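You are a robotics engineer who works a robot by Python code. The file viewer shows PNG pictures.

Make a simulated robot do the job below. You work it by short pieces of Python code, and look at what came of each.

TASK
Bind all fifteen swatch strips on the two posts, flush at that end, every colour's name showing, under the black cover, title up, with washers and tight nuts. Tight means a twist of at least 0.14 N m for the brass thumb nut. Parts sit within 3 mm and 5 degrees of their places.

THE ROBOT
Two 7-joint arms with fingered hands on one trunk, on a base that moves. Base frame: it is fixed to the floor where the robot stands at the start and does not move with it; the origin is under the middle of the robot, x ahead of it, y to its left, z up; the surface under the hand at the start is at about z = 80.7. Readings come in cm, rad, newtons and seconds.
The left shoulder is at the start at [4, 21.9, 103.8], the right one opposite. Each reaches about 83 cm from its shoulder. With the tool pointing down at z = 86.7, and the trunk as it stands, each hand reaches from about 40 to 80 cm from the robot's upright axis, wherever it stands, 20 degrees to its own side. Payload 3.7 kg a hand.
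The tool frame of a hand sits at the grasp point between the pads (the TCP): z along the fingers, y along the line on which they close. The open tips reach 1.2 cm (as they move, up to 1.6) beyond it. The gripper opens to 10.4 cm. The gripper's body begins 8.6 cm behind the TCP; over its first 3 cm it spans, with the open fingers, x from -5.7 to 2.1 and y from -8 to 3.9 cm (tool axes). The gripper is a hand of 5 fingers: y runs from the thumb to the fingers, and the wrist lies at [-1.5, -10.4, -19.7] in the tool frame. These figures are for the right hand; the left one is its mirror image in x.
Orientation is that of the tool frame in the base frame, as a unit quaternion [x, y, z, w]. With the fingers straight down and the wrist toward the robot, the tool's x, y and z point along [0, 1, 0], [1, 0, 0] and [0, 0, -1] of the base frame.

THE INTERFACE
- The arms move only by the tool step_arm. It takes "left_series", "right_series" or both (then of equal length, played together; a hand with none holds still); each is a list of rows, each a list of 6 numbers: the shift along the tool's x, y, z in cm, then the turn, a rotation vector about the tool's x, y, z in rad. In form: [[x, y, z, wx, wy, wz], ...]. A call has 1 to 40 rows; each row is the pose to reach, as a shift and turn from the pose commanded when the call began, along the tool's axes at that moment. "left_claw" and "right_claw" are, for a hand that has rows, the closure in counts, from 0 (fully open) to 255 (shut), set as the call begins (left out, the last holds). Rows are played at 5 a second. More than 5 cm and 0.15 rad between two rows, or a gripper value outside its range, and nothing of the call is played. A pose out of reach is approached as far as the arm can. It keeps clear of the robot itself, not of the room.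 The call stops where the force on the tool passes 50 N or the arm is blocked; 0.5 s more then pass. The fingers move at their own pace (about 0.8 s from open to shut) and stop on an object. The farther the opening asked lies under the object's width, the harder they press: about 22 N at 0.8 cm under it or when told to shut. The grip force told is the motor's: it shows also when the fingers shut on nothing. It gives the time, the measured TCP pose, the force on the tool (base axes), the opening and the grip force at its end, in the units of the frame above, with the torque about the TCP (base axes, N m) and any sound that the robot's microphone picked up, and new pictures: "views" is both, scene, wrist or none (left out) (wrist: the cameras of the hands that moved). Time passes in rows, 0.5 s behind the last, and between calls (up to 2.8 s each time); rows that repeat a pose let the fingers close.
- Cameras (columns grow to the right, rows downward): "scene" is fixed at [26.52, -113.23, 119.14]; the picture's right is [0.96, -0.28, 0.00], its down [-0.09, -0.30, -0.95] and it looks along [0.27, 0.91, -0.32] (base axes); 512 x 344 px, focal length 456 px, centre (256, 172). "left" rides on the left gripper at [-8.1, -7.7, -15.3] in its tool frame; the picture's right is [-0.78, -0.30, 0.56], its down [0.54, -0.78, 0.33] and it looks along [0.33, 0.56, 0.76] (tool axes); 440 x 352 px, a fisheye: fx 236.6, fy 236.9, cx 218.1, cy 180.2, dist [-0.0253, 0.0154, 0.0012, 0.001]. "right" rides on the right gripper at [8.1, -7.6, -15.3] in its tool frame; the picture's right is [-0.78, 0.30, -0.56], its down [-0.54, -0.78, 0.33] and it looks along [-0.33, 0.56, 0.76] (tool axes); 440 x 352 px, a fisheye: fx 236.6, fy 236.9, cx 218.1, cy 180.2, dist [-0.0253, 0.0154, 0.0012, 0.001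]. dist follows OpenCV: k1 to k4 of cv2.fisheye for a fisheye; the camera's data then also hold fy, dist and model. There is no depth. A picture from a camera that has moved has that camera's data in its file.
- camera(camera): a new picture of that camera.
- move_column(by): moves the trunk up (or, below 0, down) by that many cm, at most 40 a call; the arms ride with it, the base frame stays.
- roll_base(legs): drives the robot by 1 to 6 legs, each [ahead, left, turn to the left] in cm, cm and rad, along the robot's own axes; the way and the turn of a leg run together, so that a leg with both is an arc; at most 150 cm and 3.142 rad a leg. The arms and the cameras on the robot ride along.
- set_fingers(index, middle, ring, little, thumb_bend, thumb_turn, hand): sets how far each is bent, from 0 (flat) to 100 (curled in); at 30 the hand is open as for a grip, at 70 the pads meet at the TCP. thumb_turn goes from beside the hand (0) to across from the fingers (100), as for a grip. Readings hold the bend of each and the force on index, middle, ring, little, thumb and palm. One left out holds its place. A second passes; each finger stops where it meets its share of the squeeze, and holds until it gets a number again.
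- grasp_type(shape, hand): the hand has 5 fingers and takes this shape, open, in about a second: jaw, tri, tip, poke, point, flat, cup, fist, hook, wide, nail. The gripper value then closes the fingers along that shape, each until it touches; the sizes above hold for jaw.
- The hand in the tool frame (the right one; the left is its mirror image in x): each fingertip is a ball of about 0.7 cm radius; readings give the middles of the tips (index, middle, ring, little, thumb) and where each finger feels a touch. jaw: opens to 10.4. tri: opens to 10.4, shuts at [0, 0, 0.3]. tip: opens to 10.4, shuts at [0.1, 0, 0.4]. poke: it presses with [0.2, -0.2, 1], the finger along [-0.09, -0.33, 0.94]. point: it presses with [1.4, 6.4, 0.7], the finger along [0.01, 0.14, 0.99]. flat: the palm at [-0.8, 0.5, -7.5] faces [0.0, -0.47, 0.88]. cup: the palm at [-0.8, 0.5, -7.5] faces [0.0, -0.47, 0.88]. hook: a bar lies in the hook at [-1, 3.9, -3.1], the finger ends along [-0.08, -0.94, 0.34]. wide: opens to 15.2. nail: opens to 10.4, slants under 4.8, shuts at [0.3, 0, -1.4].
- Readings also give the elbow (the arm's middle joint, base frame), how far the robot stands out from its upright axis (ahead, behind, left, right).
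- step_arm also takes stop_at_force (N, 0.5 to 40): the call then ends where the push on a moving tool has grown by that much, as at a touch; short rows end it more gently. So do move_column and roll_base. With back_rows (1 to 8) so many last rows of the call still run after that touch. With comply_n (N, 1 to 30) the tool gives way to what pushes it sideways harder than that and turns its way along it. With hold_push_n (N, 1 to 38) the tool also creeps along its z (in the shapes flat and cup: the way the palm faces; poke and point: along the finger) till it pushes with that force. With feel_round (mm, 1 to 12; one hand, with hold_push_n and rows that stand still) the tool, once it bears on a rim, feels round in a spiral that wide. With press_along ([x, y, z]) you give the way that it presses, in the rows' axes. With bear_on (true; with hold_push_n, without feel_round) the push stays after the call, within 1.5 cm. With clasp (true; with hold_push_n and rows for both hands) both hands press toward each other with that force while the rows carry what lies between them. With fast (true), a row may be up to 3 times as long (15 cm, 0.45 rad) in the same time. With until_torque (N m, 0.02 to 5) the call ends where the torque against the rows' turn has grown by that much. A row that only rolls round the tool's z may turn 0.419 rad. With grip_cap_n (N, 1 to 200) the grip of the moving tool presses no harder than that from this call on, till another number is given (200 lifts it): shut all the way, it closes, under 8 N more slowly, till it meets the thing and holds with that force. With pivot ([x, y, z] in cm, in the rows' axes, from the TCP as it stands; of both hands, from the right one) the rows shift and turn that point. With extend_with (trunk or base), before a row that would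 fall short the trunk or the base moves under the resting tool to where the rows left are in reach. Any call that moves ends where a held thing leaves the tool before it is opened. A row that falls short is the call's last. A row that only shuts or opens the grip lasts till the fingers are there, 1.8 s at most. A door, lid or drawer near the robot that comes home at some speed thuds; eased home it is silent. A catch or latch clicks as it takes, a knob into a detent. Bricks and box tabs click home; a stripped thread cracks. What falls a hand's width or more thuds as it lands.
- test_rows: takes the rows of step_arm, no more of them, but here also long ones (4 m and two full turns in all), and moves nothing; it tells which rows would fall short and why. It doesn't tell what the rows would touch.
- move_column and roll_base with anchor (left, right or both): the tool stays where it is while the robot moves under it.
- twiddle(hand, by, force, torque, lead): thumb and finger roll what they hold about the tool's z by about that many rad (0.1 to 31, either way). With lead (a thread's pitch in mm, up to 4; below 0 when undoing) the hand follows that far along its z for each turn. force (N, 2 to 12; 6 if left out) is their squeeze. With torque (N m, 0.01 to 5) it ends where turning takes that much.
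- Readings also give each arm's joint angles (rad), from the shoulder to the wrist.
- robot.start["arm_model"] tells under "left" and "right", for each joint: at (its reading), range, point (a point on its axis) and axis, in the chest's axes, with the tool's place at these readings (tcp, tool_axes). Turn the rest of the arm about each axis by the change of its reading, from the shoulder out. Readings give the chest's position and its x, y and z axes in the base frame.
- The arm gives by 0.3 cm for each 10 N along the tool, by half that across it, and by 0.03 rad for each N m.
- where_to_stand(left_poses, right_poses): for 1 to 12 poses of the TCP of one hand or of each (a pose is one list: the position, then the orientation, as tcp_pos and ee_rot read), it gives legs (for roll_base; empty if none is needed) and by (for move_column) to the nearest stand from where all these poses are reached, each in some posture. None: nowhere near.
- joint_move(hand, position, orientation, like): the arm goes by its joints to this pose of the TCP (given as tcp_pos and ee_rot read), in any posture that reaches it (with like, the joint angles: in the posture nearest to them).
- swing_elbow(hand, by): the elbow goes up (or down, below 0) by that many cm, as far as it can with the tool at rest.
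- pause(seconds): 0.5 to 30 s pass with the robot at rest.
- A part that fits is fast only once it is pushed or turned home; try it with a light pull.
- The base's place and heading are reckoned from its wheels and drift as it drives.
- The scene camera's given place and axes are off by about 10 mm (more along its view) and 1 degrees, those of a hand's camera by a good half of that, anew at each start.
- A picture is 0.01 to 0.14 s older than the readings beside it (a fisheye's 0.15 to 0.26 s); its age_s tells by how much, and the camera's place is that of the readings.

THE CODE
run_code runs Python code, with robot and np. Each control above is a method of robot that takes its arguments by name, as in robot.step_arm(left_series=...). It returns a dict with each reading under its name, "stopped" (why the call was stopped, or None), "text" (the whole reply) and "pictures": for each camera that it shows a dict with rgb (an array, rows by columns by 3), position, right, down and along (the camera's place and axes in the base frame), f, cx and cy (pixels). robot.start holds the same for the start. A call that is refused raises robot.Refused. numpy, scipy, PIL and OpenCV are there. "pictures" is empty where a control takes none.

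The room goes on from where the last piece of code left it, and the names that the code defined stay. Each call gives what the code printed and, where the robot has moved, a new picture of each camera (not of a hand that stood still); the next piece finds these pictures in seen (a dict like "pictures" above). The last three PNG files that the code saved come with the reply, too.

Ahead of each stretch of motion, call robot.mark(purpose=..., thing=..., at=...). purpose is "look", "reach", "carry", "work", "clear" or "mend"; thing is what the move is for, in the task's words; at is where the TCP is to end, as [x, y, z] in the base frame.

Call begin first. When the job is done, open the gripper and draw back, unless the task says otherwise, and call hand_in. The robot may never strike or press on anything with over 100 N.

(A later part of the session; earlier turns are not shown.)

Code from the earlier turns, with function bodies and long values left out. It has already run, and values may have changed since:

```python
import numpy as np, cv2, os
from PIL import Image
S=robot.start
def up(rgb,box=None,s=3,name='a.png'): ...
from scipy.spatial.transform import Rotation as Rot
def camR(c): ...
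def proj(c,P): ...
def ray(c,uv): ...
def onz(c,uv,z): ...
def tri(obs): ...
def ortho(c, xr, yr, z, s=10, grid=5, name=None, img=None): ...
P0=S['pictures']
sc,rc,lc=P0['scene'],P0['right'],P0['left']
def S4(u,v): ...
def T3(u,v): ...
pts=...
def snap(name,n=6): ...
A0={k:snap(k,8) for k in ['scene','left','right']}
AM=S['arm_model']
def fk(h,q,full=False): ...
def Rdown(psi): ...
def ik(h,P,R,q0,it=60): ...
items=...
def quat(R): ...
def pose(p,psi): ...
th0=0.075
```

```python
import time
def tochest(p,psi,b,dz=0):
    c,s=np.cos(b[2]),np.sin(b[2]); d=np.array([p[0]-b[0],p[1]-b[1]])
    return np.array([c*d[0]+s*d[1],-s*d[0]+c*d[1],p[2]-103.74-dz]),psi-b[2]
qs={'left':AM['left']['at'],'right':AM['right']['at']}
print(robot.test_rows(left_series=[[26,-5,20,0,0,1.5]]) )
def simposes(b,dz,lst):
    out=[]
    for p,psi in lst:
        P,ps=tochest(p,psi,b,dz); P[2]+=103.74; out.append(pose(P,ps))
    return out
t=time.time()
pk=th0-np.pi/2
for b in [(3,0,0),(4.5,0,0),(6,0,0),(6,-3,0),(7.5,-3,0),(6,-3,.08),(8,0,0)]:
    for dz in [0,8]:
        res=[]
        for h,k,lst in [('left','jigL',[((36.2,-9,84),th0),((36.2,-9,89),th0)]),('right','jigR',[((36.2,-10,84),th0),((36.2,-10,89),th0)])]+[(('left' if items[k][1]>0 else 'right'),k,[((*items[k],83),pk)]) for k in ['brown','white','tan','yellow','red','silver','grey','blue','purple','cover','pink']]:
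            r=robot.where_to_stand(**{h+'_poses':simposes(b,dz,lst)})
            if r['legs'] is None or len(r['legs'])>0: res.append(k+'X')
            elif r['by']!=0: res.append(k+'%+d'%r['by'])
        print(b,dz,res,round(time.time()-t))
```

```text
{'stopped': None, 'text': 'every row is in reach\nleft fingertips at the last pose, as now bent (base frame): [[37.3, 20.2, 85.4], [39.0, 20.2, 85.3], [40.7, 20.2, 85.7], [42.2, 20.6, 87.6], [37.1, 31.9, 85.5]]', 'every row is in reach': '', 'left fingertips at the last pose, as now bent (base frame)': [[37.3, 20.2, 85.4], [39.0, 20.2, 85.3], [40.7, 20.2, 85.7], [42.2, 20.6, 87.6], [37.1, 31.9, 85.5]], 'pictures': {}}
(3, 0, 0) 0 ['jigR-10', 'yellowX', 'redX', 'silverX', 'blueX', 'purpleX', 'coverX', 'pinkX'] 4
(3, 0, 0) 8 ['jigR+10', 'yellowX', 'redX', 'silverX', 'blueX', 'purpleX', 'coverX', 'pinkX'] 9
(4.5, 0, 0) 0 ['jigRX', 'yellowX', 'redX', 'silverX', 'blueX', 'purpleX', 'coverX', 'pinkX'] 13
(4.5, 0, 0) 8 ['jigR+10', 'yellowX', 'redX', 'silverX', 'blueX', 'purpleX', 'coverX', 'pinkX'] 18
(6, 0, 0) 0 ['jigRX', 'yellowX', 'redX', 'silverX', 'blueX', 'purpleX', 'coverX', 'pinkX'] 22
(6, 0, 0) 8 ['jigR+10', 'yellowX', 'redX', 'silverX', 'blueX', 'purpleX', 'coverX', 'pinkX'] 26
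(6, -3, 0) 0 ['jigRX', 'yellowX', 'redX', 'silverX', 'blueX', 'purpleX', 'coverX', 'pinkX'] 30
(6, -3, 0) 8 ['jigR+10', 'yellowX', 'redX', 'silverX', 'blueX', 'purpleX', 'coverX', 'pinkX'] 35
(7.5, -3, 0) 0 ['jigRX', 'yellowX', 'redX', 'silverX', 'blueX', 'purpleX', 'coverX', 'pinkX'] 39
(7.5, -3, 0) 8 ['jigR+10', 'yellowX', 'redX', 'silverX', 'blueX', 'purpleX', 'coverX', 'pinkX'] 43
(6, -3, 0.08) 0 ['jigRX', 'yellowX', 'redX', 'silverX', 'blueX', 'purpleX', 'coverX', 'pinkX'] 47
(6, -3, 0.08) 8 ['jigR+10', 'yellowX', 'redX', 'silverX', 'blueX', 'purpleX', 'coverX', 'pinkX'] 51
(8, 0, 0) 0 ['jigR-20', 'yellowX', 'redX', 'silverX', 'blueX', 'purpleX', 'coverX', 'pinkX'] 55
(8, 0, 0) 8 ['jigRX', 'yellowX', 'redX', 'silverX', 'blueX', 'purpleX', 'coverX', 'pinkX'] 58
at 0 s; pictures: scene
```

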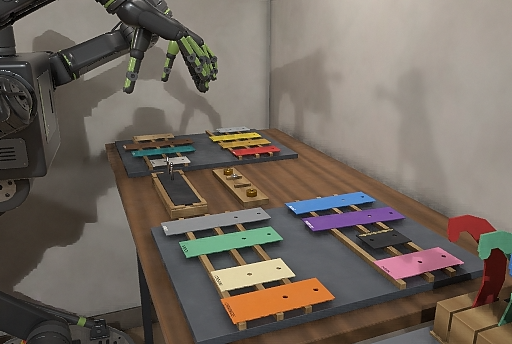

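```python
ST={k:v for k,v in S.items() if k not in('pictures','arm_model')}
def cur(h): return np.array(ST[h+'_tcp_pos'],float),Rot.from_quat(ST[h+'_ee_rot']).as_matrix()
def row(p0,R0,p,R): return [float(x) for x in np.r_[R0.T@(np.asarray(p)-p0),Rot.from_matrix(R0.T@R).as_rotvec()]]
def test(h,lst):
    p0,R0=cur(h)
    return robot.test_rows(**{h+'_series':[row(p0,R0,p,Rdown(ps) if np.isscalar(ps) else ps) for p,ps in lst]})['text'].split('fingertips')[0]
for x in [48,52,55,58,61]:
    print('L',x,test('left',[((x,20,90),pk),((x,20,83),pk)]))
    print('R',x,test('right',[((x,-35,90),pk),((x,-35,83),pk)]))
rng=np.random.default_rng(0)
def iks(h,P,R,n=20):
    lo,hi=np.array(AM[h]['range']).T; out=[]
    for i in range(n):
        q,e=ik(h,P,R,qs[h] if i==0 else rng.uniform(lo,hi))
        if e==0: out.append(q)
    return out
for h,p in [('left',(55,20,83-103.74)),('right',(58,-35,83-103.74))]:
    for q in iks(h,np.array(p),Rdown(pk)): print(h,np.round(q,2),np.round(fk(h,q,True)[2][3]))
```

```text
L 48 every row is in reach
left 
R 48 every row is in reach
right 
L 52 every row is in reach
left 
R 52 every row is in reach
right 
L 55 every row is in reach
left 
R 55 every row is in reach
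right 
L 58 every row is in reach
left 
R 58 right hand would fall short: row 2 (row 2: joint 1, 2 at its end (1 is at the shoulder); short by 5.9 cm and 0.0 rad; another posture of the arm reaches the last pose; with extend_with the robot looks for a place from which the rows are in reach)
right 
L 61 every row is in reach
left 
R 61 right hand would fall short: row 1, 2 (row 1: joint 1, 2 at its end (1 is at the shoulder); short by 2.1 cm and 0.087 rad; another posture of the arm reaches the last pose; with extend_with the robot looks for a place from which the rows are in reach)
right 
left [ 1.35  0.71 -1.2   1.21  1.89 -1.39 -1.06] [29. 41. -5.]
left [ 2.01 -0.19  2.5   1.21 -1.82 -1.44 -2.26] [33. 17. 12.]
left [ 2.01 -0.19  2.5   1.21 -1.82 -1.44 -2.26] [33. 17. 12.]
left [ 1.23  0.66 -0.96  1.21  1.73 -1.5  -1.03] [29. 40. -8.]
left [ 1.99 -0.22  2.44  1.21 -1.76 -1.48 -2.27] [33. 16. 11.]
left [ 1.39  0.72 -1.27  1.21  1.94 -1.36 -1.07] [29. 42. -4.]
left [ 0.99  0.38 -0.29  1.21  1.19 -1.88 -1.07] [ 30.  33. -15.]
left [ 2.01  0.55 -2.51  1.21 -0.19  0.98  1.6 ] [30. 38. 10.]
right [ 2.   -0.34  2.46  1.25  0.14  0.83 -1.75] [ 32. -12.  11.]
right [ 0.96 -0.04  0.17  1.25  2.27  1.92 -2.15] [ 31. -21. -16.]
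right [ 1.56  0.65 -1.6   1.25 -2.14  1.85 -1.12] [ 30. -39.  -0.]
right [ 1.44  0.65 -1.38  1.25  0.84 -1.93  1.95] [ 30. -39.  -3.]
right [ 1.   -0.18  0.37  1.25 -1.09 -1.8   0.91] [ 31. -17. -15.]
right [ 1.48  0.65 -1.45  1.25  0.89 -1.91  1.97] [ 30. -39.  -2.]
right [ 0.96 -0.02  0.14  1.25  2.31  1.94 -2.13] [ 31. -21. -17.]
right [ 1.98  0.49 -2.41  1.25  1.57 -1.45  2.13] [ 31. -35.  10.]
right [ 1.09 -0.33  0.66  1.25 -1.35 -1.62  0.84] [ 32. -13. -13.]
at 0 s; pictures: scene
```

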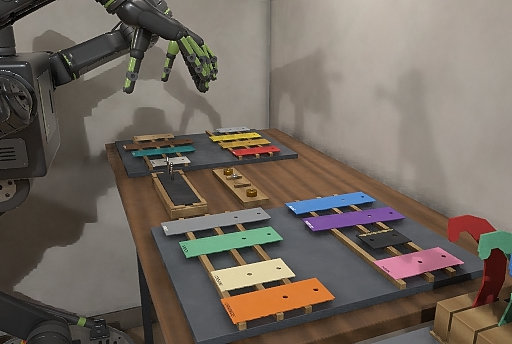

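```python
def tests(h,b,dz,lst):
    L=[]
    for p,ps in lst:
        P,q=tochest(p,ps,b,dz); P[2]+=103.74; L.append((P,q))
    t=test(h,L)
    return 'ok' if t.startswith('every') else t[t.find('row'):t.find('rad')+3]
JR=(36.2,-11);JL=(36.2,-9)
t=time.time()
for b,dz in [((0,0,0),0),((0,0,0),10),((5,0,0),10),((7,0,0),10),((7,0,0),15),((9,0,0),15),((9,0,0),19)]:
    print(b,dz,round(time.time()-t))
    for k in ['grey','orange','blue','purple','cover','pink','brown','white','yellow','red','silver']:
        h='left' if items[k][1]>0 else 'right'; J=JL if h=='left' else JR
        print('  ',k,tests(h,b,dz,[((*J,91),th0),((*J,84),th0),((*J,91),th0),((*items[k],89),pk),((*items[k],82.6),pk),((*items[k],89),pk),((*J,91),th0),((*J,84),th0)]))
```

```text
(0, 0, 0) 0 0
   grey ok
   orange ok
   blue row 4, 5, 6, 7 (row 4: joint 1, 2 at its end (1 is at the shoulder); short by 12.0 cm and 0.524 rad
   purple row 4, 5, 6, 7 (row 4: joint 1, 2 at its end (1 is at the shoulder); short by 8.9 cm and 0.314 rad
   cover row 4, 5, 6, 7 (row 4: joint 1, 2 at its end (1 is at the shoulder); short by 6.4 cm and 0.192 rad
   pink row 4, 5, 6, 7 (row 4: joint 1, 2 at its end (1 is at the shoulder); short by 8.1 cm and 0.227 rad
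   brown ok
   white ok
   yellow ok
   red ok
   silver row 4, 5, 6 (row 4: the arm is stretched; short by 2.8 cm and 0.087 rad
(0, 0, 0) 10 6
   grey row 1, 2, 3, 8 (row 1: joint 4 at its end (1 is at the shoulder); short by 16.5 cm and 0.035 rad
   orange row 1, 2, 3, 8 (row 1: joint 4 at its end (1 is at the shoulder); short by 16.5 cm and 0.035 rad
   blue row 1, 2, 3, 4, 5, 6, 7, 8 (row 1: joint 4 at its end (1 is at the shoulder); short by 16.5 cm and 0.035 rad
   purple row 1, 2, 3, 4, 5, 6, 7, 8 (row 1: joint 4 at its end (1 is at the shoulder); short by 16.5 cm and 0.035 rad
   cover row 1, 2, 3, 4, 5, 6, 7, 8 (row 1: joint 4 at its end (1 is at the shoulder); short by 16.5 cm and 0.035 rad
   pink row 1, 2, 3, 4, 5, 6, 7, 8 (row 1: joint 4 at its end (1 is at the shoulder); short by 16.5 cm and 0.035 rad
   brown ok
   white ok
   yellow ok
   red ok
   silver row 4, 5, 6 (row 4: the arm is stretched; short by 2.4 cm and 0.07 rad
(5, 0, 0) 10 13
   grey row 1, 2, 3, 4, 7, 8 (row 1: joint 4 at its end (1 is at the shoulder); short by 21.1 cm and 0.035 rad
   orange row 1, 2, 3, 4, 7, 8 (row 1: joint 4 at its end (1 is at the shoulder); short by 21.1 cm and 0.035 rad
   blue row 1, 2, 3, 4, 5, 6, 7, 8 (row 1: joint 4 at its end (1 is at the shoulder); short by 21.1 cm and 0.035 rad
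   purple row 1, 2, 3, 4, 5, 6, 7, 8 (row 1: joint 4 at its end (1 is at the shoulder); short by 21.1 cm and 0.035 rad
   cover row 1, 2, 3, 4, 5, 6, 7, 8 (row 1: joint 4 at its end (1 is at the shoulder); short by 21.1 cm and 0.035 rad
   pink row 1, 2, 3, 4, 5, 6, 7, 8 (row 1: joint 4 at its end (1 is at the shoulder); short by 21.1 cm and 0.035 rad
   brown row 4, 7 (row 4: joint 4 at its end (1 is at the shoulder); short by 22.5 cm and 0.995 rad
   white ok
   yellow ok
   red ok
   silver ok
(7, 0, 0) 10 20
   grey row 1, 2, 3, 4, 5, 6, 7, 8 (row 1: joint 4 at its end (1 is at the shoulder); short by 22.4 cm and 0.035 rad
   orange row 1, 2, 3, 4, 7, 8 (row 1: joint 4 at its end (1 is at the shoulder); short by 22.4 cm and 0.035 rad
   blue row 1, 2, 3, 4, 5, 6, 7, 8 (row 1: joint 4 at its end (1 is at the shoulder); short by 22.4 cm and 0.035 rad
   purple row 1, 2, 3, 4, 5, 6, 7, 8 (row 1: joint 4 at its end (1 is at the shoulder); short by 22.4 cm and 0.035 rad
   cover row 1, 2, 3, 4, 5, 6, 7, 8 (row 1: joint 4 at its end (1 is at the shoulder); short by 22.4 cm and 0.035 rad
   pink row 1, 2, 3, 4, 5, 6, 7, 8 (row 1: joint 4 at its end (1 is at the shoulder); short by 22.4 cm and 0.035 rad
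   brown row 4, 5, 6, 7 (row 4: joint 4 at its end (1 is at the shoulder); short by 25.3 cm and 1.117 rad
   white ok
   yellow ok
   red ok
   silver ok
(7, 0, 0) 15 27
   grey row 1, 2, 3, 4, 5, 6, 7, 8 (row 1: joint 4 at its end (1 is at the shoulder); short by 26.4 cm and 0.035 rad
   orange row 1, 2, 3, 4, 7, 8 (row 1: joint 4 at its end (1 is at the shoulder); short by 26.4 cm and 0.035 rad
   blue row 1, 2, 3, 4, 5, 6, 7, 8 (row 1: joint 4 at its end (1 is at the shoulder); short by 26.4 cm and 0.035 rad
   purple row 1, 2, 3, 4, 5, 6, 7, 8 (row 1: joint 4 at its end (1 is at the shoulder); short by 26.4 cm and 0.035 rad
   cover row 1, 2, 3, 4, 5, 6, 7, 8 (row 1: joint 4 at its end (1 is at the shoulder); short by 26.4 cm and 0.035 rad
   pink row 1, 2, 3, 4, 5, 6, 7, 8 (row 1: joint 4 at its end (1 is at the shoulder); short by 26.4 cm and 0.035 rad
   brown row 4, 7 (row 4: joint 4 at its end (1 is at the shoulder); short by 22.8 cm and 0.995 rad
   white ok
   yellow ok
   red ok
   silver ok
(9, 0, 0) 15 34
   grey row 1, 2, 3, 4, 5, 6, 7, 8 (row 1: joint 4 at its end (1 is at the shoulder); short by 27.3 cm and 0.035 rad
   orange row 1, 2, 3, 4, 7, 8 (row 1: joint 4 at its end (1 is at the shoulder); short by 27.3 cm and 0.035 rad
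   blue row 1, 2, 3, 4, 5, 6, 7, 8 (row 1: joint 4 at its end (1 is at the shoulder); short by 27.3 cm and 0.035 rad
   purple row 1, 2, 3, 4, 5, 6, 7, 8 (row 1: joint 4 at its end (1 is at the shoulder); short by 27.3 cm and 0.035 rad
   cover row 1, 2, 3, 4, 5, 6, 7, 8 (row 1: joint 4 at its end (1 is at the shoulder); short by 27.3 cm and 0.035 rad
   pink row 1, 2, 3, 4, 5, 6, 7, 8 (row 1: joint 4 at its end (1 is at the shoulder); short by 27.3 cm and 0.035 rad
   brown row 4, 5, 6, 7 (row 4: joint 4 at its end (1 is at the shoulder); short by 25.5 cm and 1.117 rad
   white ok
   yellow ok
   red ok
   silver ok
(9, 0, 0) 19 41
   grey row 1, 2, 3, 4, 5, 6, 7, 8 (row 1: joint 4 at its end (1 is at the shoulder); short by 30.4 cm and 0.052 rad
   orange row 1, 2, 3, 4, 7, 8 (row 1: joint 4 at its end (1 is at the shoulder); short by 30.4 cm and 0.052 rad
   blue row 1, 2, 3, 4, 5, 6, 7, 8 (row 1: joint 4 at its end (1 is at the shoulder); short by 30.4 cm and 0.052 rad
   purple row 1, 2, 3, 4, 5, 6, 7, 8 (row 1: joint 4 at its end (1 is at the shoulder); short by 30.4 cm and 0.052 rad
   cover row 1, 2, 3, 4, 5, 6, 7, 8 (row 1: joint 4 at its end (1 is at the shoulder); short by 30.4 cm and 0.052 rad
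   pink row 1, 2, 3, 4, 5, 6, 7, 8 (row 1: joint 4 at its end (1 is at the shoulder); short by 30.4 cm and 0.052 rad
   brown row 4, 7 (row 4: joint 4 at its end (1 is at the shoulder); short by 22.0 cm and 0.96 rad
   white ok
   yellow ok
   red ok
   silver ok
at 0 s; pictures: scene
```

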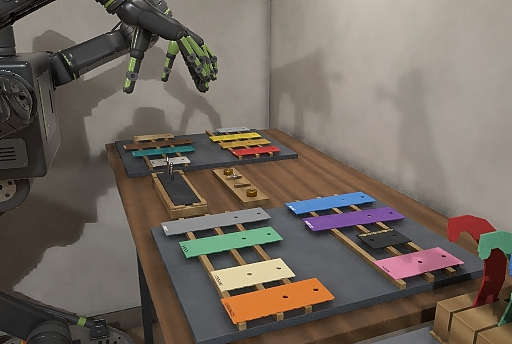

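```python
for dpsi,dz in [(0,0),(0,8),(0.3,0),(0,-8)]:
    print('dpsi',dpsi,'dz',dz)
    for y in [-25,-32,-40,-50,-59]:
        s=''
        for x in [50,54,58,62,66]:
            t=test('right',[((45,-43,95-dz),pk/2),((x,y,89-dz),pk+dpsi),((x,y,82.6-dz),pk+dpsi),((x,y,89-dz),pk+dpsi)])
            s+=' %d:%s'%(x,'ok' if t.startswith('every') else t[t.find('(row')+8:t.find('(row')+20]+t[t.find('short by')+8:t.find('short by')+13])
        print(y,s)
for x in [58,59,60,61]:
    print(x,test('left',[((x,38,89),pk),((x,38,82.6),pk)]))
```

```text
dpsi 0 dz 0
-25  50:joint 1, 2 a 0.4  54:joint 1, 2 a 2.5  58:joint 1, 2 a 4.7  62:joint 1, 2 a 7.1  66:joint 1, 2 a 9.7 
-32  50:ok 54:ok 58:joint 1, 2 a 1.3  62:joint 1, 2 a 3.8  66:joint 1, 2 a 6.6 
-40  50:ok 54:ok 58:ok 62:joint 1, 2 a 1.5  66:joint 1, 2 a 4.5 
-50  50:ok 54:ok 58:ok 62:joint 1, 2 a 0.8  66:joint 1, 2 a 3.9 
-59  50:ok 54:ok 58:joint 1, 2 a 0.8  62:joint 1, 2 a 2.2  66:joint 1, 2 a 5.4 
dpsi 0 dz 8
-25  50:joint 1, 2 a 2.4  54:joint 1, 2 a 4.2  58:joint 1, 2 a 6.3  62:joint 1, 2 a 8.6  66:joint 1, 2 a 11.2
-32  50:joint 1, 2 a 2.3  54:joint 1, 2 a 0.7  58:joint 1, 2 a 2.9  62:joint 1, 2 a 5.4  66:joint 1, 2 a 8.1 
-40  50:ok 54:joint 1, 2 a 1.1  58:joint 1, 2 a 0.5  62:joint 1, 2 a 3.1  66:joint 1, 2 a 6.0 
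-50  50:ok 54:ok 58:joint 1, 2 a 4.8  62:joint 1, 2 a 2.4  66:joint 1, 2 a 5.4 
-59  50:ok 54:joint 1, 2 a 1.2  58:joint 1, 2 a 0.8  62:joint 1, 2 a 3.8  66:joint 1, 2 a 7.0 
dpsi 0.3 dz 0
-25  50:ok 54:joint 1, 2 a 6.4  58:joint 1, 2 a 2.5  62:joint 1, 2 a 5.1  66:joint 1, 2 a 7.9 
-32  50:ok 54:ok 58:joint 1, 2 a 1.0  62:joint 1, 2 a 1.7  66:joint 1, 2 a 4.7 
-40  50:ok 54:ok 58:ok 62:joint 1, 2 a 1.8  66:joint 1, 2 a 2.4 
-50  50:ok 54:ok 58:ok 62:ok 66:joint 1, 2 a 1.8 
-59  50:ok 54:ok 58:ok 62:joint 1, 2 a 6.4  66:joint 1, 2 a 3.7 
dpsi 0 dz -8
-25  50:joint 2, 6 a 0.7  54:joint 1, 2,  2.3  58:joint 1, 2,  4.6  62:joint 1, 2 a 7.1  66:joint 1, 2 a 9.8 
-32  50:ok 54:ok 58:joint 1, 2 a 1.1  62:joint 1, 2 a 3.8  66:joint 1, 2 a 6.7 
-40  50:ok 54:ok 58:ok 62:joint 1, 2 a 1.4  66:joint 1, 2 a 4.5 
-50  50:ok 54:ok 58:ok 62:joint 1, 2 a 0.7  66:joint 1, 2 a 3.9 
-59  50:ok 54:ok 58:ok 62:joint 1, 2 a 2.3  66:joint 1, 2 a 5.7 
58 every row is in reach
left 
59 left hand would fall short: row 1, 2 (row 1: the arm is stretched; short by 0.9 cm and 0.035 rad; no clear posture reaches the last pose from here; it does with the base 10.0 cm ahead and 0.0 to the left; it does with the tool turned by [0.192, -0.175, 0.0] rad about the base axes; with extend_with the robot looks for a place from which the rows are in reach)
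left 
60 left hand would fall short: row 1, 2 (row 1: the arm is stretched; short by 1.8 cm and 0.052 rad; no clear posture reaches the last pose from here; it does with the base 10.0 cm ahead and 0.0 to the left; it does with the tool turned by [0.401, -0.349, 0.0] rad about the base axes; with extend_with the robot looks for a place from which the rows are in reach)
left 
61 left hand would fall short: row 1, 2 (row 1: the arm is stretched; short by 2.6 cm and 0.087 rad; no clear posture reaches the last pose from here; it does with the base 10.0 cm ahead and 0.0 to the left; it does with the tool turned by [0.401, -0.349, 0.0] rad about the base axes; with extend_with the robot looks for a place from which the rows are in reach)
left
at 0 s; pictures: scene
```

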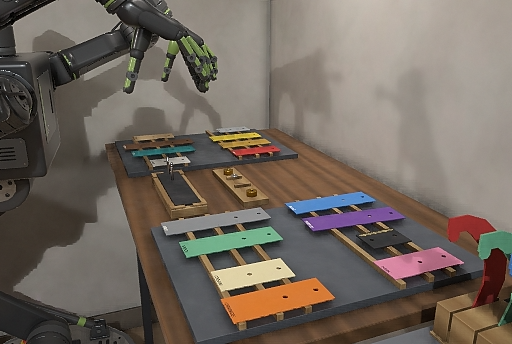

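```python
def tests2(h,b,dz,lst):
    L=[]
    for p,ps in lst:
        P,q=tochest(p,ps,b,dz); P[2]+=103.74
        if h=='right': P[1]=-P[1]-0.2; q=-q
        L.append((P,q))
    t=test('left',L)
    return 'ok' if t.startswith('every') else t[t.find('row'):t.find('rad')+3]
grips={'brown':(41.5,27,-7),'white':(38.3,6.7,-6),'tan':(36.3,35.4,-7.2),'yellow':(61.5,28,-9.7),'red':(63,10.4,-8.3),'silver':(60.7,38,-9.4),
'grey':(43,-34.3,-11),'orange':(44.5,-62.5,-9.5),'blue':(67.7,-31.8,-10.4),'purple':(68.4,-40.5,-10.7),'pink':(65.3,-59,-12.4),'cover':(69.2,-50,-5.2)}
for b,dz in [((5,-7,0),0),((5,-7,0),5),((6.5,-7,0),0)]:
    print(b,dz)
    for k,g in grips.items():
        h='left' if g[1]>0 else 'right'; J=(36.2,g[2]); G=g[:2]
        print('  ',k,tests2(h,b,dz,[((*J,91),th0),((*J,84),th0),((*J,91),th0),((*G,89),pk),((*G,83.3),pk),((*G,89),pk),((*J,91),th0),((*J,84),th0)]))
```

```text
(5, -7, 0) 0
   brown row 4, 7, 8 (row 4: joint 4 at its end (1 is at the shoulder); short by 28.2 cm and 1.274 rad
   white ok
   tan row 4, 5, 6, 7 (row 4: joint 4 at its end (1 is at the shoulder); short by 37.0 cm and 1.361 rad
   yellow ok
   red ok
   silver row 4, 5, 6 (row 4: the arm is stretched; short by 1.5 cm and 0.035 rad
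   grey ok
   orange row 4, 7, 8 (row 4: joint 4 at its end (1 is at the shoulder); short by 46.5 cm and 1.361 rad
   blue ok
   purple ok
   pink row 2, 3, 8 (row 2: joint 4 at its end (1 is at the shoulder); short by 5.6 cm and 0.0 rad
   cover ok
(5, -7, 0) 5
   brown row 4, 5, 6, 7, 8 (row 4: joint 4 at its end (1 is at the shoulder); short by 29.9 cm and 1.361 rad
   white row 4, 7 (row 4: joint 4 at its end (1 is at the shoulder); short by 10.3 cm and 1.222 rad
   tan row 4, 5, 6, 7 (row 4: joint 4 at its end (1 is at the shoulder); short by 38.4 cm and 1.414 rad
   yellow ok
   red ok
   silver row 4, 5, 6 (row 4: the arm is stretched; short by 1.1 cm and 0.035 rad
   grey ok
   orange row 4, 5, 7, 8 (row 4: joint 4 at its end (1 is at the shoulder); short by 50.1 cm and 1.466 rad
   blue ok
   purple ok
   pink row 1, 2, 3, 4, 7, 8 (row 1: joint 4 at its end (1 is at the shoulder); short by 1.3 cm and 0.0 rad
   cover ok
(6.5, -7, 0) 0
   brown row 4, 5, 6, 7, 8 (row 4: joint 4 at its end (1 is at the shoulder); short by 30.0 cm and 1.361 rad
   white row 4, 7, 8 (row 4: joint 4 at its end (1 is at the shoulder); short by 10.6 cm and 1.257 rad
   tan row 4, 5, 6, 7 (row 4: joint 4 at its end (1 is at the shoulder); short by 38.4 cm and 1.414 rad
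   yellow ok
   red ok
   silver row 4 (row 4: the arm is stretched; short by 0.5 cm and 0.017 rad
   grey row 2, 3, 8 (row 2: joint 4 at its end (1 is at the shoulder); short by 5.9 cm and 0.0 rad
   orange row 4, 5, 6, 7, 8 (row 4: joint 4 at its end (1 is at the shoulder); short by 50.1 cm and 1.466 rad
   blue row 2, 8 (row 2: joint 4 at its end (1 is at the shoulder); short by 4.6 cm and 0.0 rad
   purple row 2, 3, 8 (row 2: joint 4 at its end (1 is at the shoulder); short by 4.8 cm and 0.0 rad
   pink row 1, 2, 3, 4, 7, 8 (row 1: joint 4 at its end (1 is at the shoulder); short by 1.0 cm and 0.0 rad
   cover ok
at 0 s; pictures: scene
```

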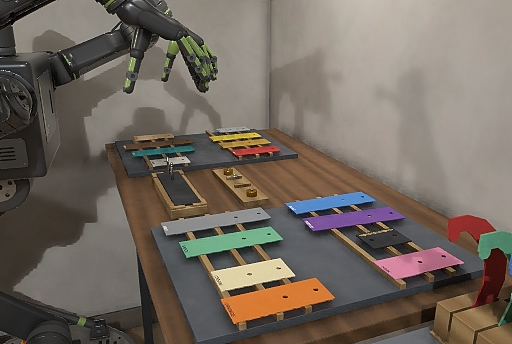

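```python
PICS=[]; EPOCH=0
for k in ['scene','left','right']:
    c=A0[k]; c['h']=k; c['ep']=0; c['tag']='start'
    if k!='scene': c['tcp'],c['R']=cur(k)
    PICS.append(c)
def upd(r,show=None):
    for k,v in r.items():
        if k!='pictures': ST[k]=v
    if r.get('stopped'): print('STOPPED:',r['stopped'])
    return r
def shot(h,tag,n=4):
    c=snap(h,n); c['h']=h; c['ep']=EPOCH; c['tag']=tag
    if h!='scene': c['tcp'],c['R']=cur(h); c['tips']=np.array(ST[h+'_fingertips'])
    PICS.append(c); c['i']=len(PICS)-1; return c
robot.mark(purpose='reach',thing='brown swatch strip',at=[47.6,-9.1,105.7])
r=upd(robot.roll_base(legs=[[5,-9,0]])); EPOCH=1
print(r['text'])
r=upd(robot.grasp_type(shape='tri',hand='left')); print(r['text'])
c1=shot('left','stand'); c2=shot('right','stand'); c3=shot('scene','stand')
up(c1['rgb'],None,3,'l.png'); up(c2['rgb'],None,3,'r.png')
```

```text
t: 1.8
left_tcp_pos: [47.65, -9.01, 105.67]
left_ee_rot: [0.707, 0.707, 0.0, 0.0]
left_force: [-0.6, -0.2, 0.3]
left_torque: [-0.04, 0.02, -0.01]
left_finger_gap: 10.37
left_grasp_force: 0.1
left_shape: jaw
left_bend: [30.0, 30.0, 30.0, 30.0, 30.0, 97.0]
left_finger forces: [0.0, 0.0, 0.0, 0.0, 0.0, 0.0]
left_fingertips: [[-0.56, 5.77, 0.26], [1.07, 5.93, 0.41], [2.8, 6.02, 0.0], [4.28, 5.7, -1.83], [-0.07, -5.89, 0.24]]
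left_joint angles: [1.929, 0.288, -1.225, 1.81, 1.353, -1.883, 1.44]
left_elbow: [37.74, 20.07, 115.51]
right_tcp_pos: [38.64, -44.9, 108.44]
right_ee_rot: [0.707, 0.707, 0.0, 0.0]
right_force: [-0.2, 1.1, 0.4]
right_torque: [-0.03, -0.01, 0.02]
right_finger_gap: 10.36
right_grasp_force: 0.2
right_shape: jaw
right_bend: [30.0, 30.0, 30.0, 30.0, 30.0, 97.0]
right_finger forces: [0.1, 0.0, 0.0, 0.1, 0.0, 0.0]
right_fingertips: [[0.66, 5.67, 0.25], [-1.08, 5.92, 0.37], [-2.78, 5.9, -0.02], [-4.3, 5.67, -1.95], [-0.05, -5.86, 0.15]]
right_joint angles: [0.415, 1.922, 0.305, 2.068, -1.241, 1.461, -2.567]
right_elbow: [6.09, -60.38, 115.09]
trunk travel left (down, up): [-27.5, 19.6]
robot x, y, heading: [4.85, -9.16, -0.001]
stands out: [50.2, 41.0, 35.3, 59.3]
chest position: [5.09, -9.2, 103.83]
chest axes: [[1.0, -0.0005, -0.0005], [0.0005, 1.0, 0.0016], [0.0005, -0.0016, 1.0]]
t: 2.7
left_tcp_pos: [47.63, -9.05, 105.67]
left_ee_rot: [0.707, 0.707, 0.0, 0.0]
left_force: [0.4, 0.6, -0.7]
left_torque: [0.01, 0.0, 0.01]
left_finger_gap: 10.18
left_grasp_force: 0.0
left_shape: tri
left_bend: [31.0, 30.0, 93.0, 93.0, 30.0, 97.0]
left_finger forces: [0.0, 0.0, 0.0, 0.1, 0.0, 0.0]
left_fingertips: [[-0.74, 5.77, 0.31], [0.91, 5.93, 0.43], [2.55, -0.72, -5.3], [3.66, -0.89, -5.68], [-0.07, -5.89, 0.24]]
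left_joint angles: [1.929, 0.288, -1.225, 1.808, 1.353, -1.883, 1.44]
left_elbow: [37.74, 20.07, 115.51]
right_tcp_pos: [38.64, -44.93, 108.41]
right_ee_rot: [0.707, 0.707, 0.0, 0.0]
right_force: [0.4, 0.1, -0.5]
right_torque: [0.01, 0.03, 0.03]
right_finger_gap: 10.36
right_grasp_force: 0.0
right_shape: jaw
right_bend: [30.0, 30.0, 30.0, 30.0, 30.0, 97.0]
right_finger forces: [0.0, 0.0, 0.0, 0.1, 0.0, 0.0]
right_fingertips: [[0.66, 5.67, 0.25], [-1.08, 5.92, 0.37], [-2.78, 5.9, -0.02], [-4.3, 5.67, -1.95], [-0.05, -5.86, 0.15]]
right_joint angles: [0.417, 1.92, 0.304, 2.068, -1.243, 1.463, -2.569]
right_elbow: [6.09, -60.38, 115.09]
trunk travel left (down, up): [-27.5, 19.6]
robot x, y, heading: [4.84, -9.15, -0.001]
stands out: [50.2, 41.0, 35.3, 59.3]
chest position: [5.08, -9.2, 103.83]
chest axes: [[1.0, -0.0005, -0.0005], [0.0005, 1.0, 0.0017], [0.0005, -0.0017, 1.0]]
at 3 s; pictures: scene, right, left, l.png, r.png
```

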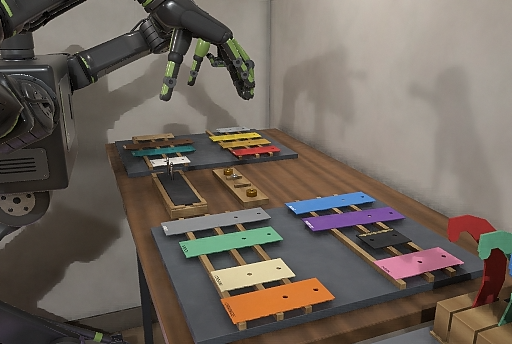

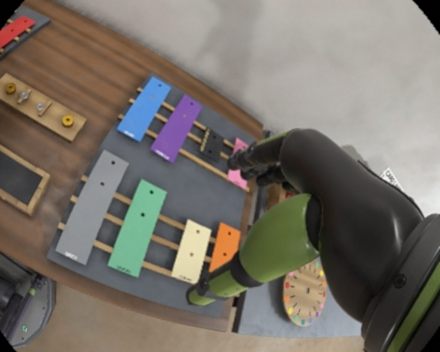

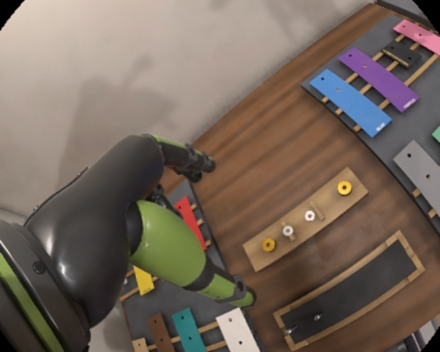

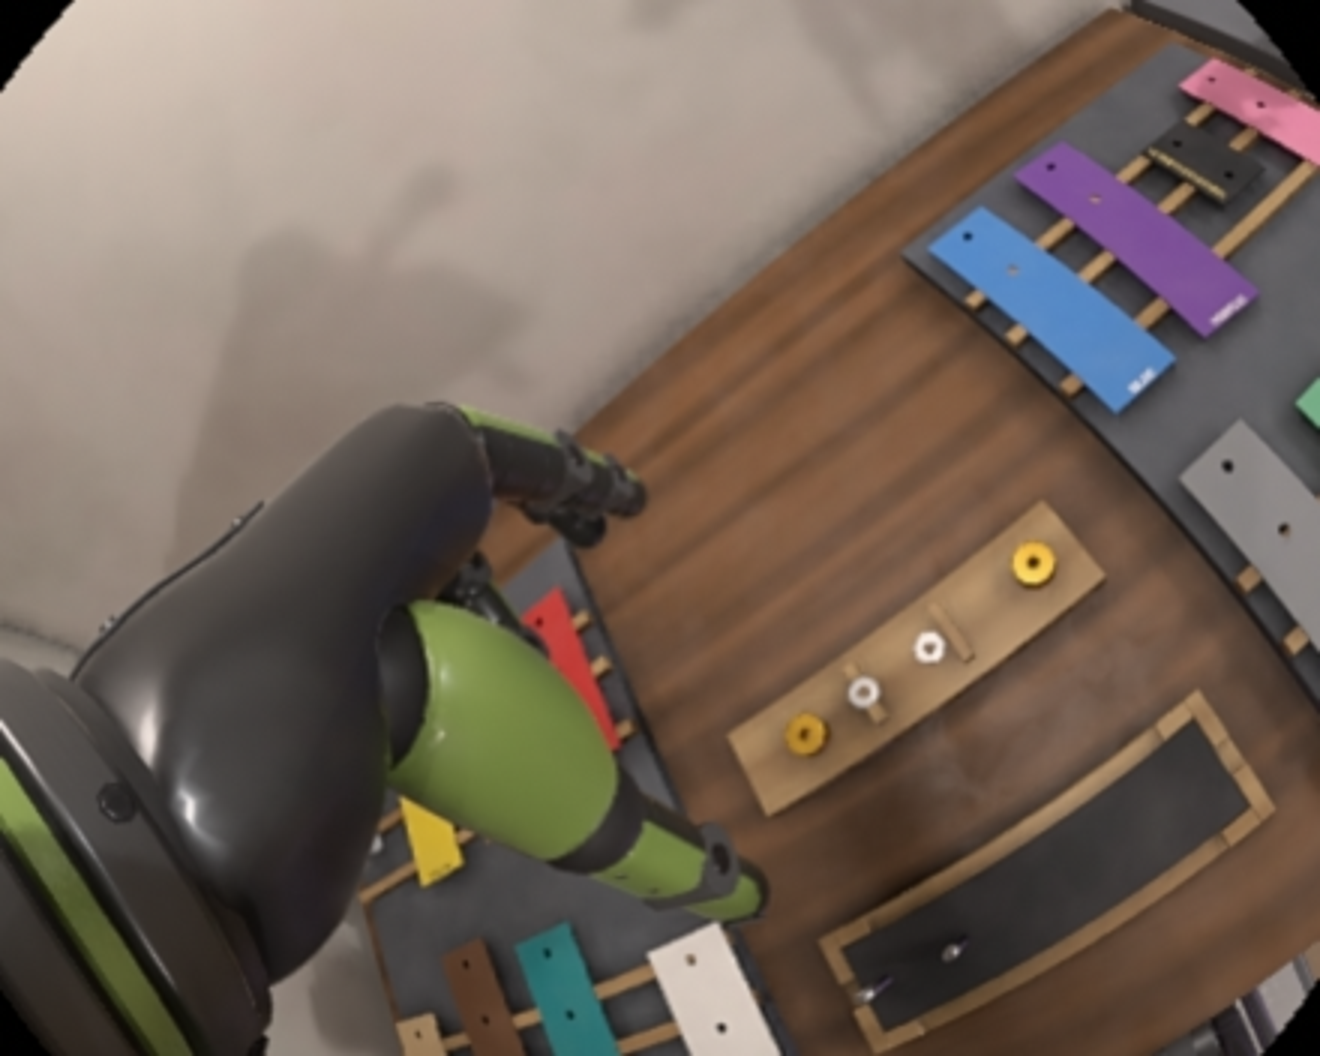

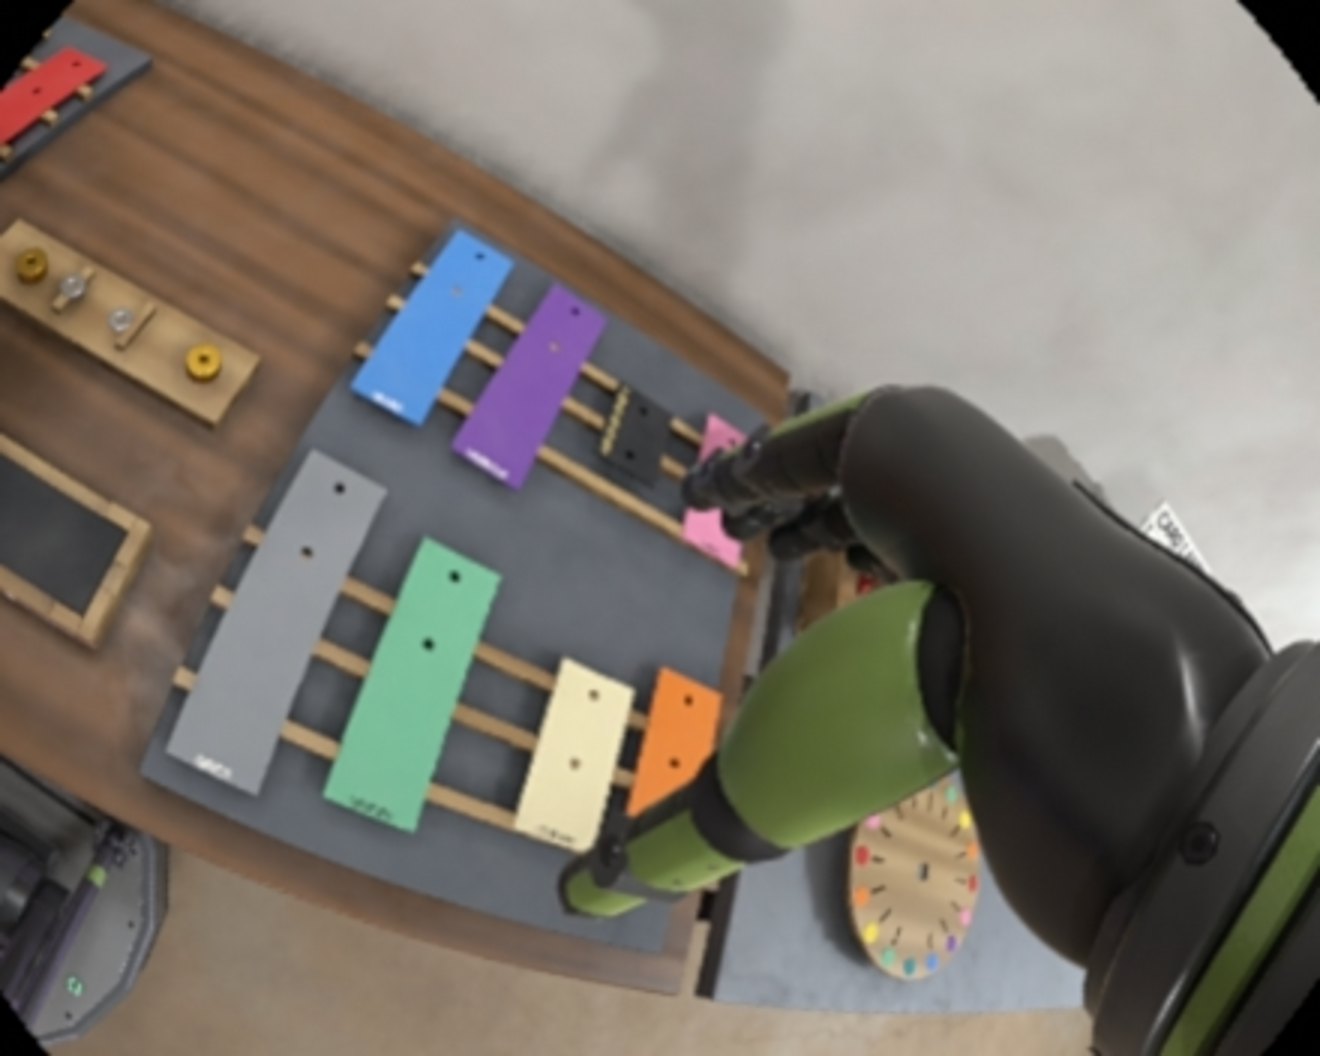

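```python
from scipy.ndimage import map_coordinates
import scipy.sparse as sp
ORDER=['brown','grey','purple','blue','teal','green','yellow','gold','orange','red','pink','tan','cream','silver','white','cover']
# origin = outer hole, x axis points out of the hole end
STR={'brown':[44.7,27.3,.085,21],'grey':[50.2,-33.5,.09,20.3],'purple':[75.3,-40.4,.015,19.5],'blue':[74.2,-31.1,.09,18.8],'teal':[43.8,18.3,.07,18],
'green':[49.5,-42.7,.095,17.2],'yellow':[67.4,28.7,.07,16.4],'gold':[67.4,20.2,.08,15.6],'orange':[50.3,-61.7,.085,14.8],'red':[67.4,11.2,.085,14],'pink':[73.9,-58.3,.1,13.3],
'tan':[39.6,35.9,.07,12.5],'cream':[47.3,-54.6,.08,11.7],'silver':[66.5,38.6,.07,11],'white':[40.5,7.1,.085,10.2],'cover':[70.4,-49.7,.08,7.8]}
G=dict(W=5.6,E=1.55,D=4.75,Z=82.7)
CAL={k:np.zeros(6) for k in['left','right','scene']}; EP={0:np.zeros(3),1:np.zeros(3)}
def corr(c,cal=None,ep=None,dp=None):
    cal=CAL[c['h']] if cal is None else cal
    R=camR(c).T; U,_,Vt=np.linalg.svd(R); R=U@Vt
    p=np.asarray(c['position'],float)+R@cal[:3]; R=R@Rot.from_rotvec(cal[3:]).as_matrix()
    if dp is not None:
        Q=Rot.from_rotvec(dp[3:]).as_matrix(); t=c.get('tcp',p); p=t+Q@(p-t)+dp[:3]; R=Q@R
    if c['h']!='scene':
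        e=EP[c['ep']] if ep is None else ep
        Q=Rot.from_rotvec([0,0,e[2]]).as_matrix(); p=Q@p+[e[0],e[1],0]; R=Q@R
    d=dict(c); d['position']=p; d['right'],d['down'],d['along']=R.T; return d
def Rz(a): return Rot.from_rotvec([0,0,a]).as_matrix()
def sT(k): s=STR[k]; return np.array([s[0],s[1],G['Z']]),Rz(s[2])
def outline(L,step=.4,m=.45):
    W,E=G['W'],G['E']; o=[]
    for x in np.arange(E-m,E-L+m,-step): o+= [(0,x,W/2,0,1),(1,x,-W/2,0,-1)]
    for y in np.arange(-W/2+m,W/2-m+.01,step): o+=[(2,E,y,1,0),(3,E-L,y,-1,0)]
    return np.array(o)
def samp(img,uv): return np.stack([map_coordinates(img[...,j].astype(np.float32),[uv[...,1],uv[...,0]],order=1,mode='nearest') for j in range(3)],-1)
MASK={}
def inside(c,uv,m=5):
    H,W=c['rgb'].shape[:2]; ok=(uv[...,0]>m)&(uv[...,0]<W-m)&(uv[...,1]>m)&(uv[...,1]<H-m)
    if c['h']!='scene':
        ok&=np.hypot(uv[...,0]-c['cx'],uv[...,1]-c['cy'])<245
        mk=c.get('mask',MASK.get(c['h']))
        if mk is not None: ok&=~mk[np.clip(uv[...,1],0,H-1).astype(int),np.clip(uv[...,0],0,W-1).astype(int)]
    return ok
def polymask(pts,dil=5):
    m=np.zeros((352,440),np.uint8); cv2.fillPoly(m,[np.round(np.array(pts)/3).astype(np.int32)],1); return cv2.dilate(m,np.ones((2*dil+1,)*2,np.uint8))>0
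MASK['left']=polymask([(0,655),(80,670),(260,505),(400,402),(460,402),(645,480),(640,515),(600,545),(560,570),(545,650),(620,760),(735,830),(770,890),(745,920),(650,905),(400,800),(350,940),(270,990),(270,1056),(0,1056)])
MASK['right']=polymask([(1320,640),(1270,650),(1080,480),(930,385),(870,388),(685,470),(685,505),(770,560),(800,625),(740,700),(710,765),(600,820),(558,880),(585,918),(680,895),(945,775),(1000,910),(1085,965),(1090,1056),(1320,1056)])
def measure(c,p,R,L,rng_=3.5,col=None,holes=True,mc=18):
    o=outline(L); P=p+np.c_[o[:,1:3],np.zeros(len(o))]@R.T; N=np.c_[o[:,3:5],np.zeros(len(o))]@R.T; T=np.cross(R[:,2],N)
    uv=proj(c,P); t=proj(c,P+.05*T)-uv; n=np.stack([t[:,1],-t[:,0]],1); n/=np.linalg.norm(n,axis=1,keepdims=True); n*=np.sign(((proj(c,P+.05*N)-uv)*n).sum(1))[:,None]
    ok=inside(c,uv)
    xs=np.arange(G['E']-.5,G['E']-L+1.3,-.4); I=np.array([[x,y,0] for x in xs for y in(-1.8,-1,1,1.8)]); iu=proj(c,p+I@R.T); io=inside(c,iu)
    if io.sum()<8 or ok.sum()<6: return [],[]
    img=c['rgb']; col=np.median(samp(img,iu[io]),0) if col is None else col
    s=np.arange(-rng_,rng_+.01,.25); E=[]
    for i in np.where(ok)[0]:
        e=0;good=False
        for it in range(2):
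            ss=s if it==0 else np.arange(-3,3.01,.25)
            pr=samp(img,uv[i]+np.outer(ss+e,n[i])); a=pr[:3].mean(0); b=pr[-3:].mean(0); d=a-b; dn=np.linalg.norm(d)
            if dn<mc or np.linalg.norm(a-col)>max(.22*np.linalg.norm(col),20) or np.linalg.norm(a-col)>.6*dn: good=False;break
            f=(pr-b)@d/dn**2; j=np.where((f[:-1]>=.5)&(f[1:]<.5))[0]
            if len(j)!=1 or f.max()>1.25 or f.min()<-.25: good=False;break
            j=j[0]; e+=ss[j]+.25*(f[j]-.5)/(f[j]-f[j+1]); good=True
        if good: E.append((o[i,0],o[i,1],o[i,2],*(uv[i]+e*n[i]),*n[i],min(1,dn/60)))
    Hs=[]
    if holes:
        for hi,hx in enumerate([0,-G['D']]):
            ctr=np.array([hx,0,0.]); g=np.arange(-.8,.81,.05); X,Y=np.meshgrid(g,g); rr=np.hypot(X,Y); good=False
            for it in range(4):
                u=proj(c,p+(ctr+np.stack([X,Y,0*X],-1))@R.T)
                if not inside(c,u[rr<.6],2).all(): good=False;break
                v=samp(img,u); bg=np.median(v[(rr>.65)&(rr<.8)],0); d=np.linalg.norm(v-bg,axis=-1); mx=d[rr<.6].max()
                if mx<15: good=False;break
                w=np.clip((d-.25*mx)/(.35*mx),0,1)*(rr<.7); ctr=ctr+[(w*X).sum()/w.sum(),(w*Y).sum()/w.sum(),0]; good=True
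            if good: Hs.append((hi,*proj(c,p+R@ctr),mx,2*np.sqrt(w.sum()*.0025/np.pi)))
    return np.array(E),np.array(Hs)
def draw(c,items_,s=3,box=None,name='d.png',pts=None):
    im=cv2.resize(c['rgb'],None,fx=s,fy=s,interpolation=cv2.INTER_CUBIC)
    def U(u): return tuple(np.round(((np.asarray(u)+.5)*s-.5)*8).astype(int))
    for p,R,L in items_:
        o=outline(L,.4,0.); 
        for u in proj(c,p+np.c_[o[:,1:3],np.zeros(len(o))]@R.T): cv2.circle(im,U(u),8,(255,0,0),-1,cv2.LINE_AA,3)
        for hx in(0,-G['D']): cv2.circle(im,U(proj(c,p+R@[hx,0,0])),10,(0,255,0),-1,cv2.LINE_AA,3)
    if pts is not None:
        for P in pts: cv2.circle(im,U(proj(c,P)),12,(0,255,255),-1,cv2.LINE_AA,3)
    if box: im=im[int(box[1]*s):int(box[3]*s),int(box[0]*s):int(box[2]*s)]
    Image.fromarray(im).save(name)
for i,nm in[(3,'l.png'),(4,'r.png')]:
    draw(corr(PICS[i]),[(*sT(k),STR[k][3]) for k in ORDER],name=nm)
```

```text
at 3 s; pictures: l.png, r.png
```

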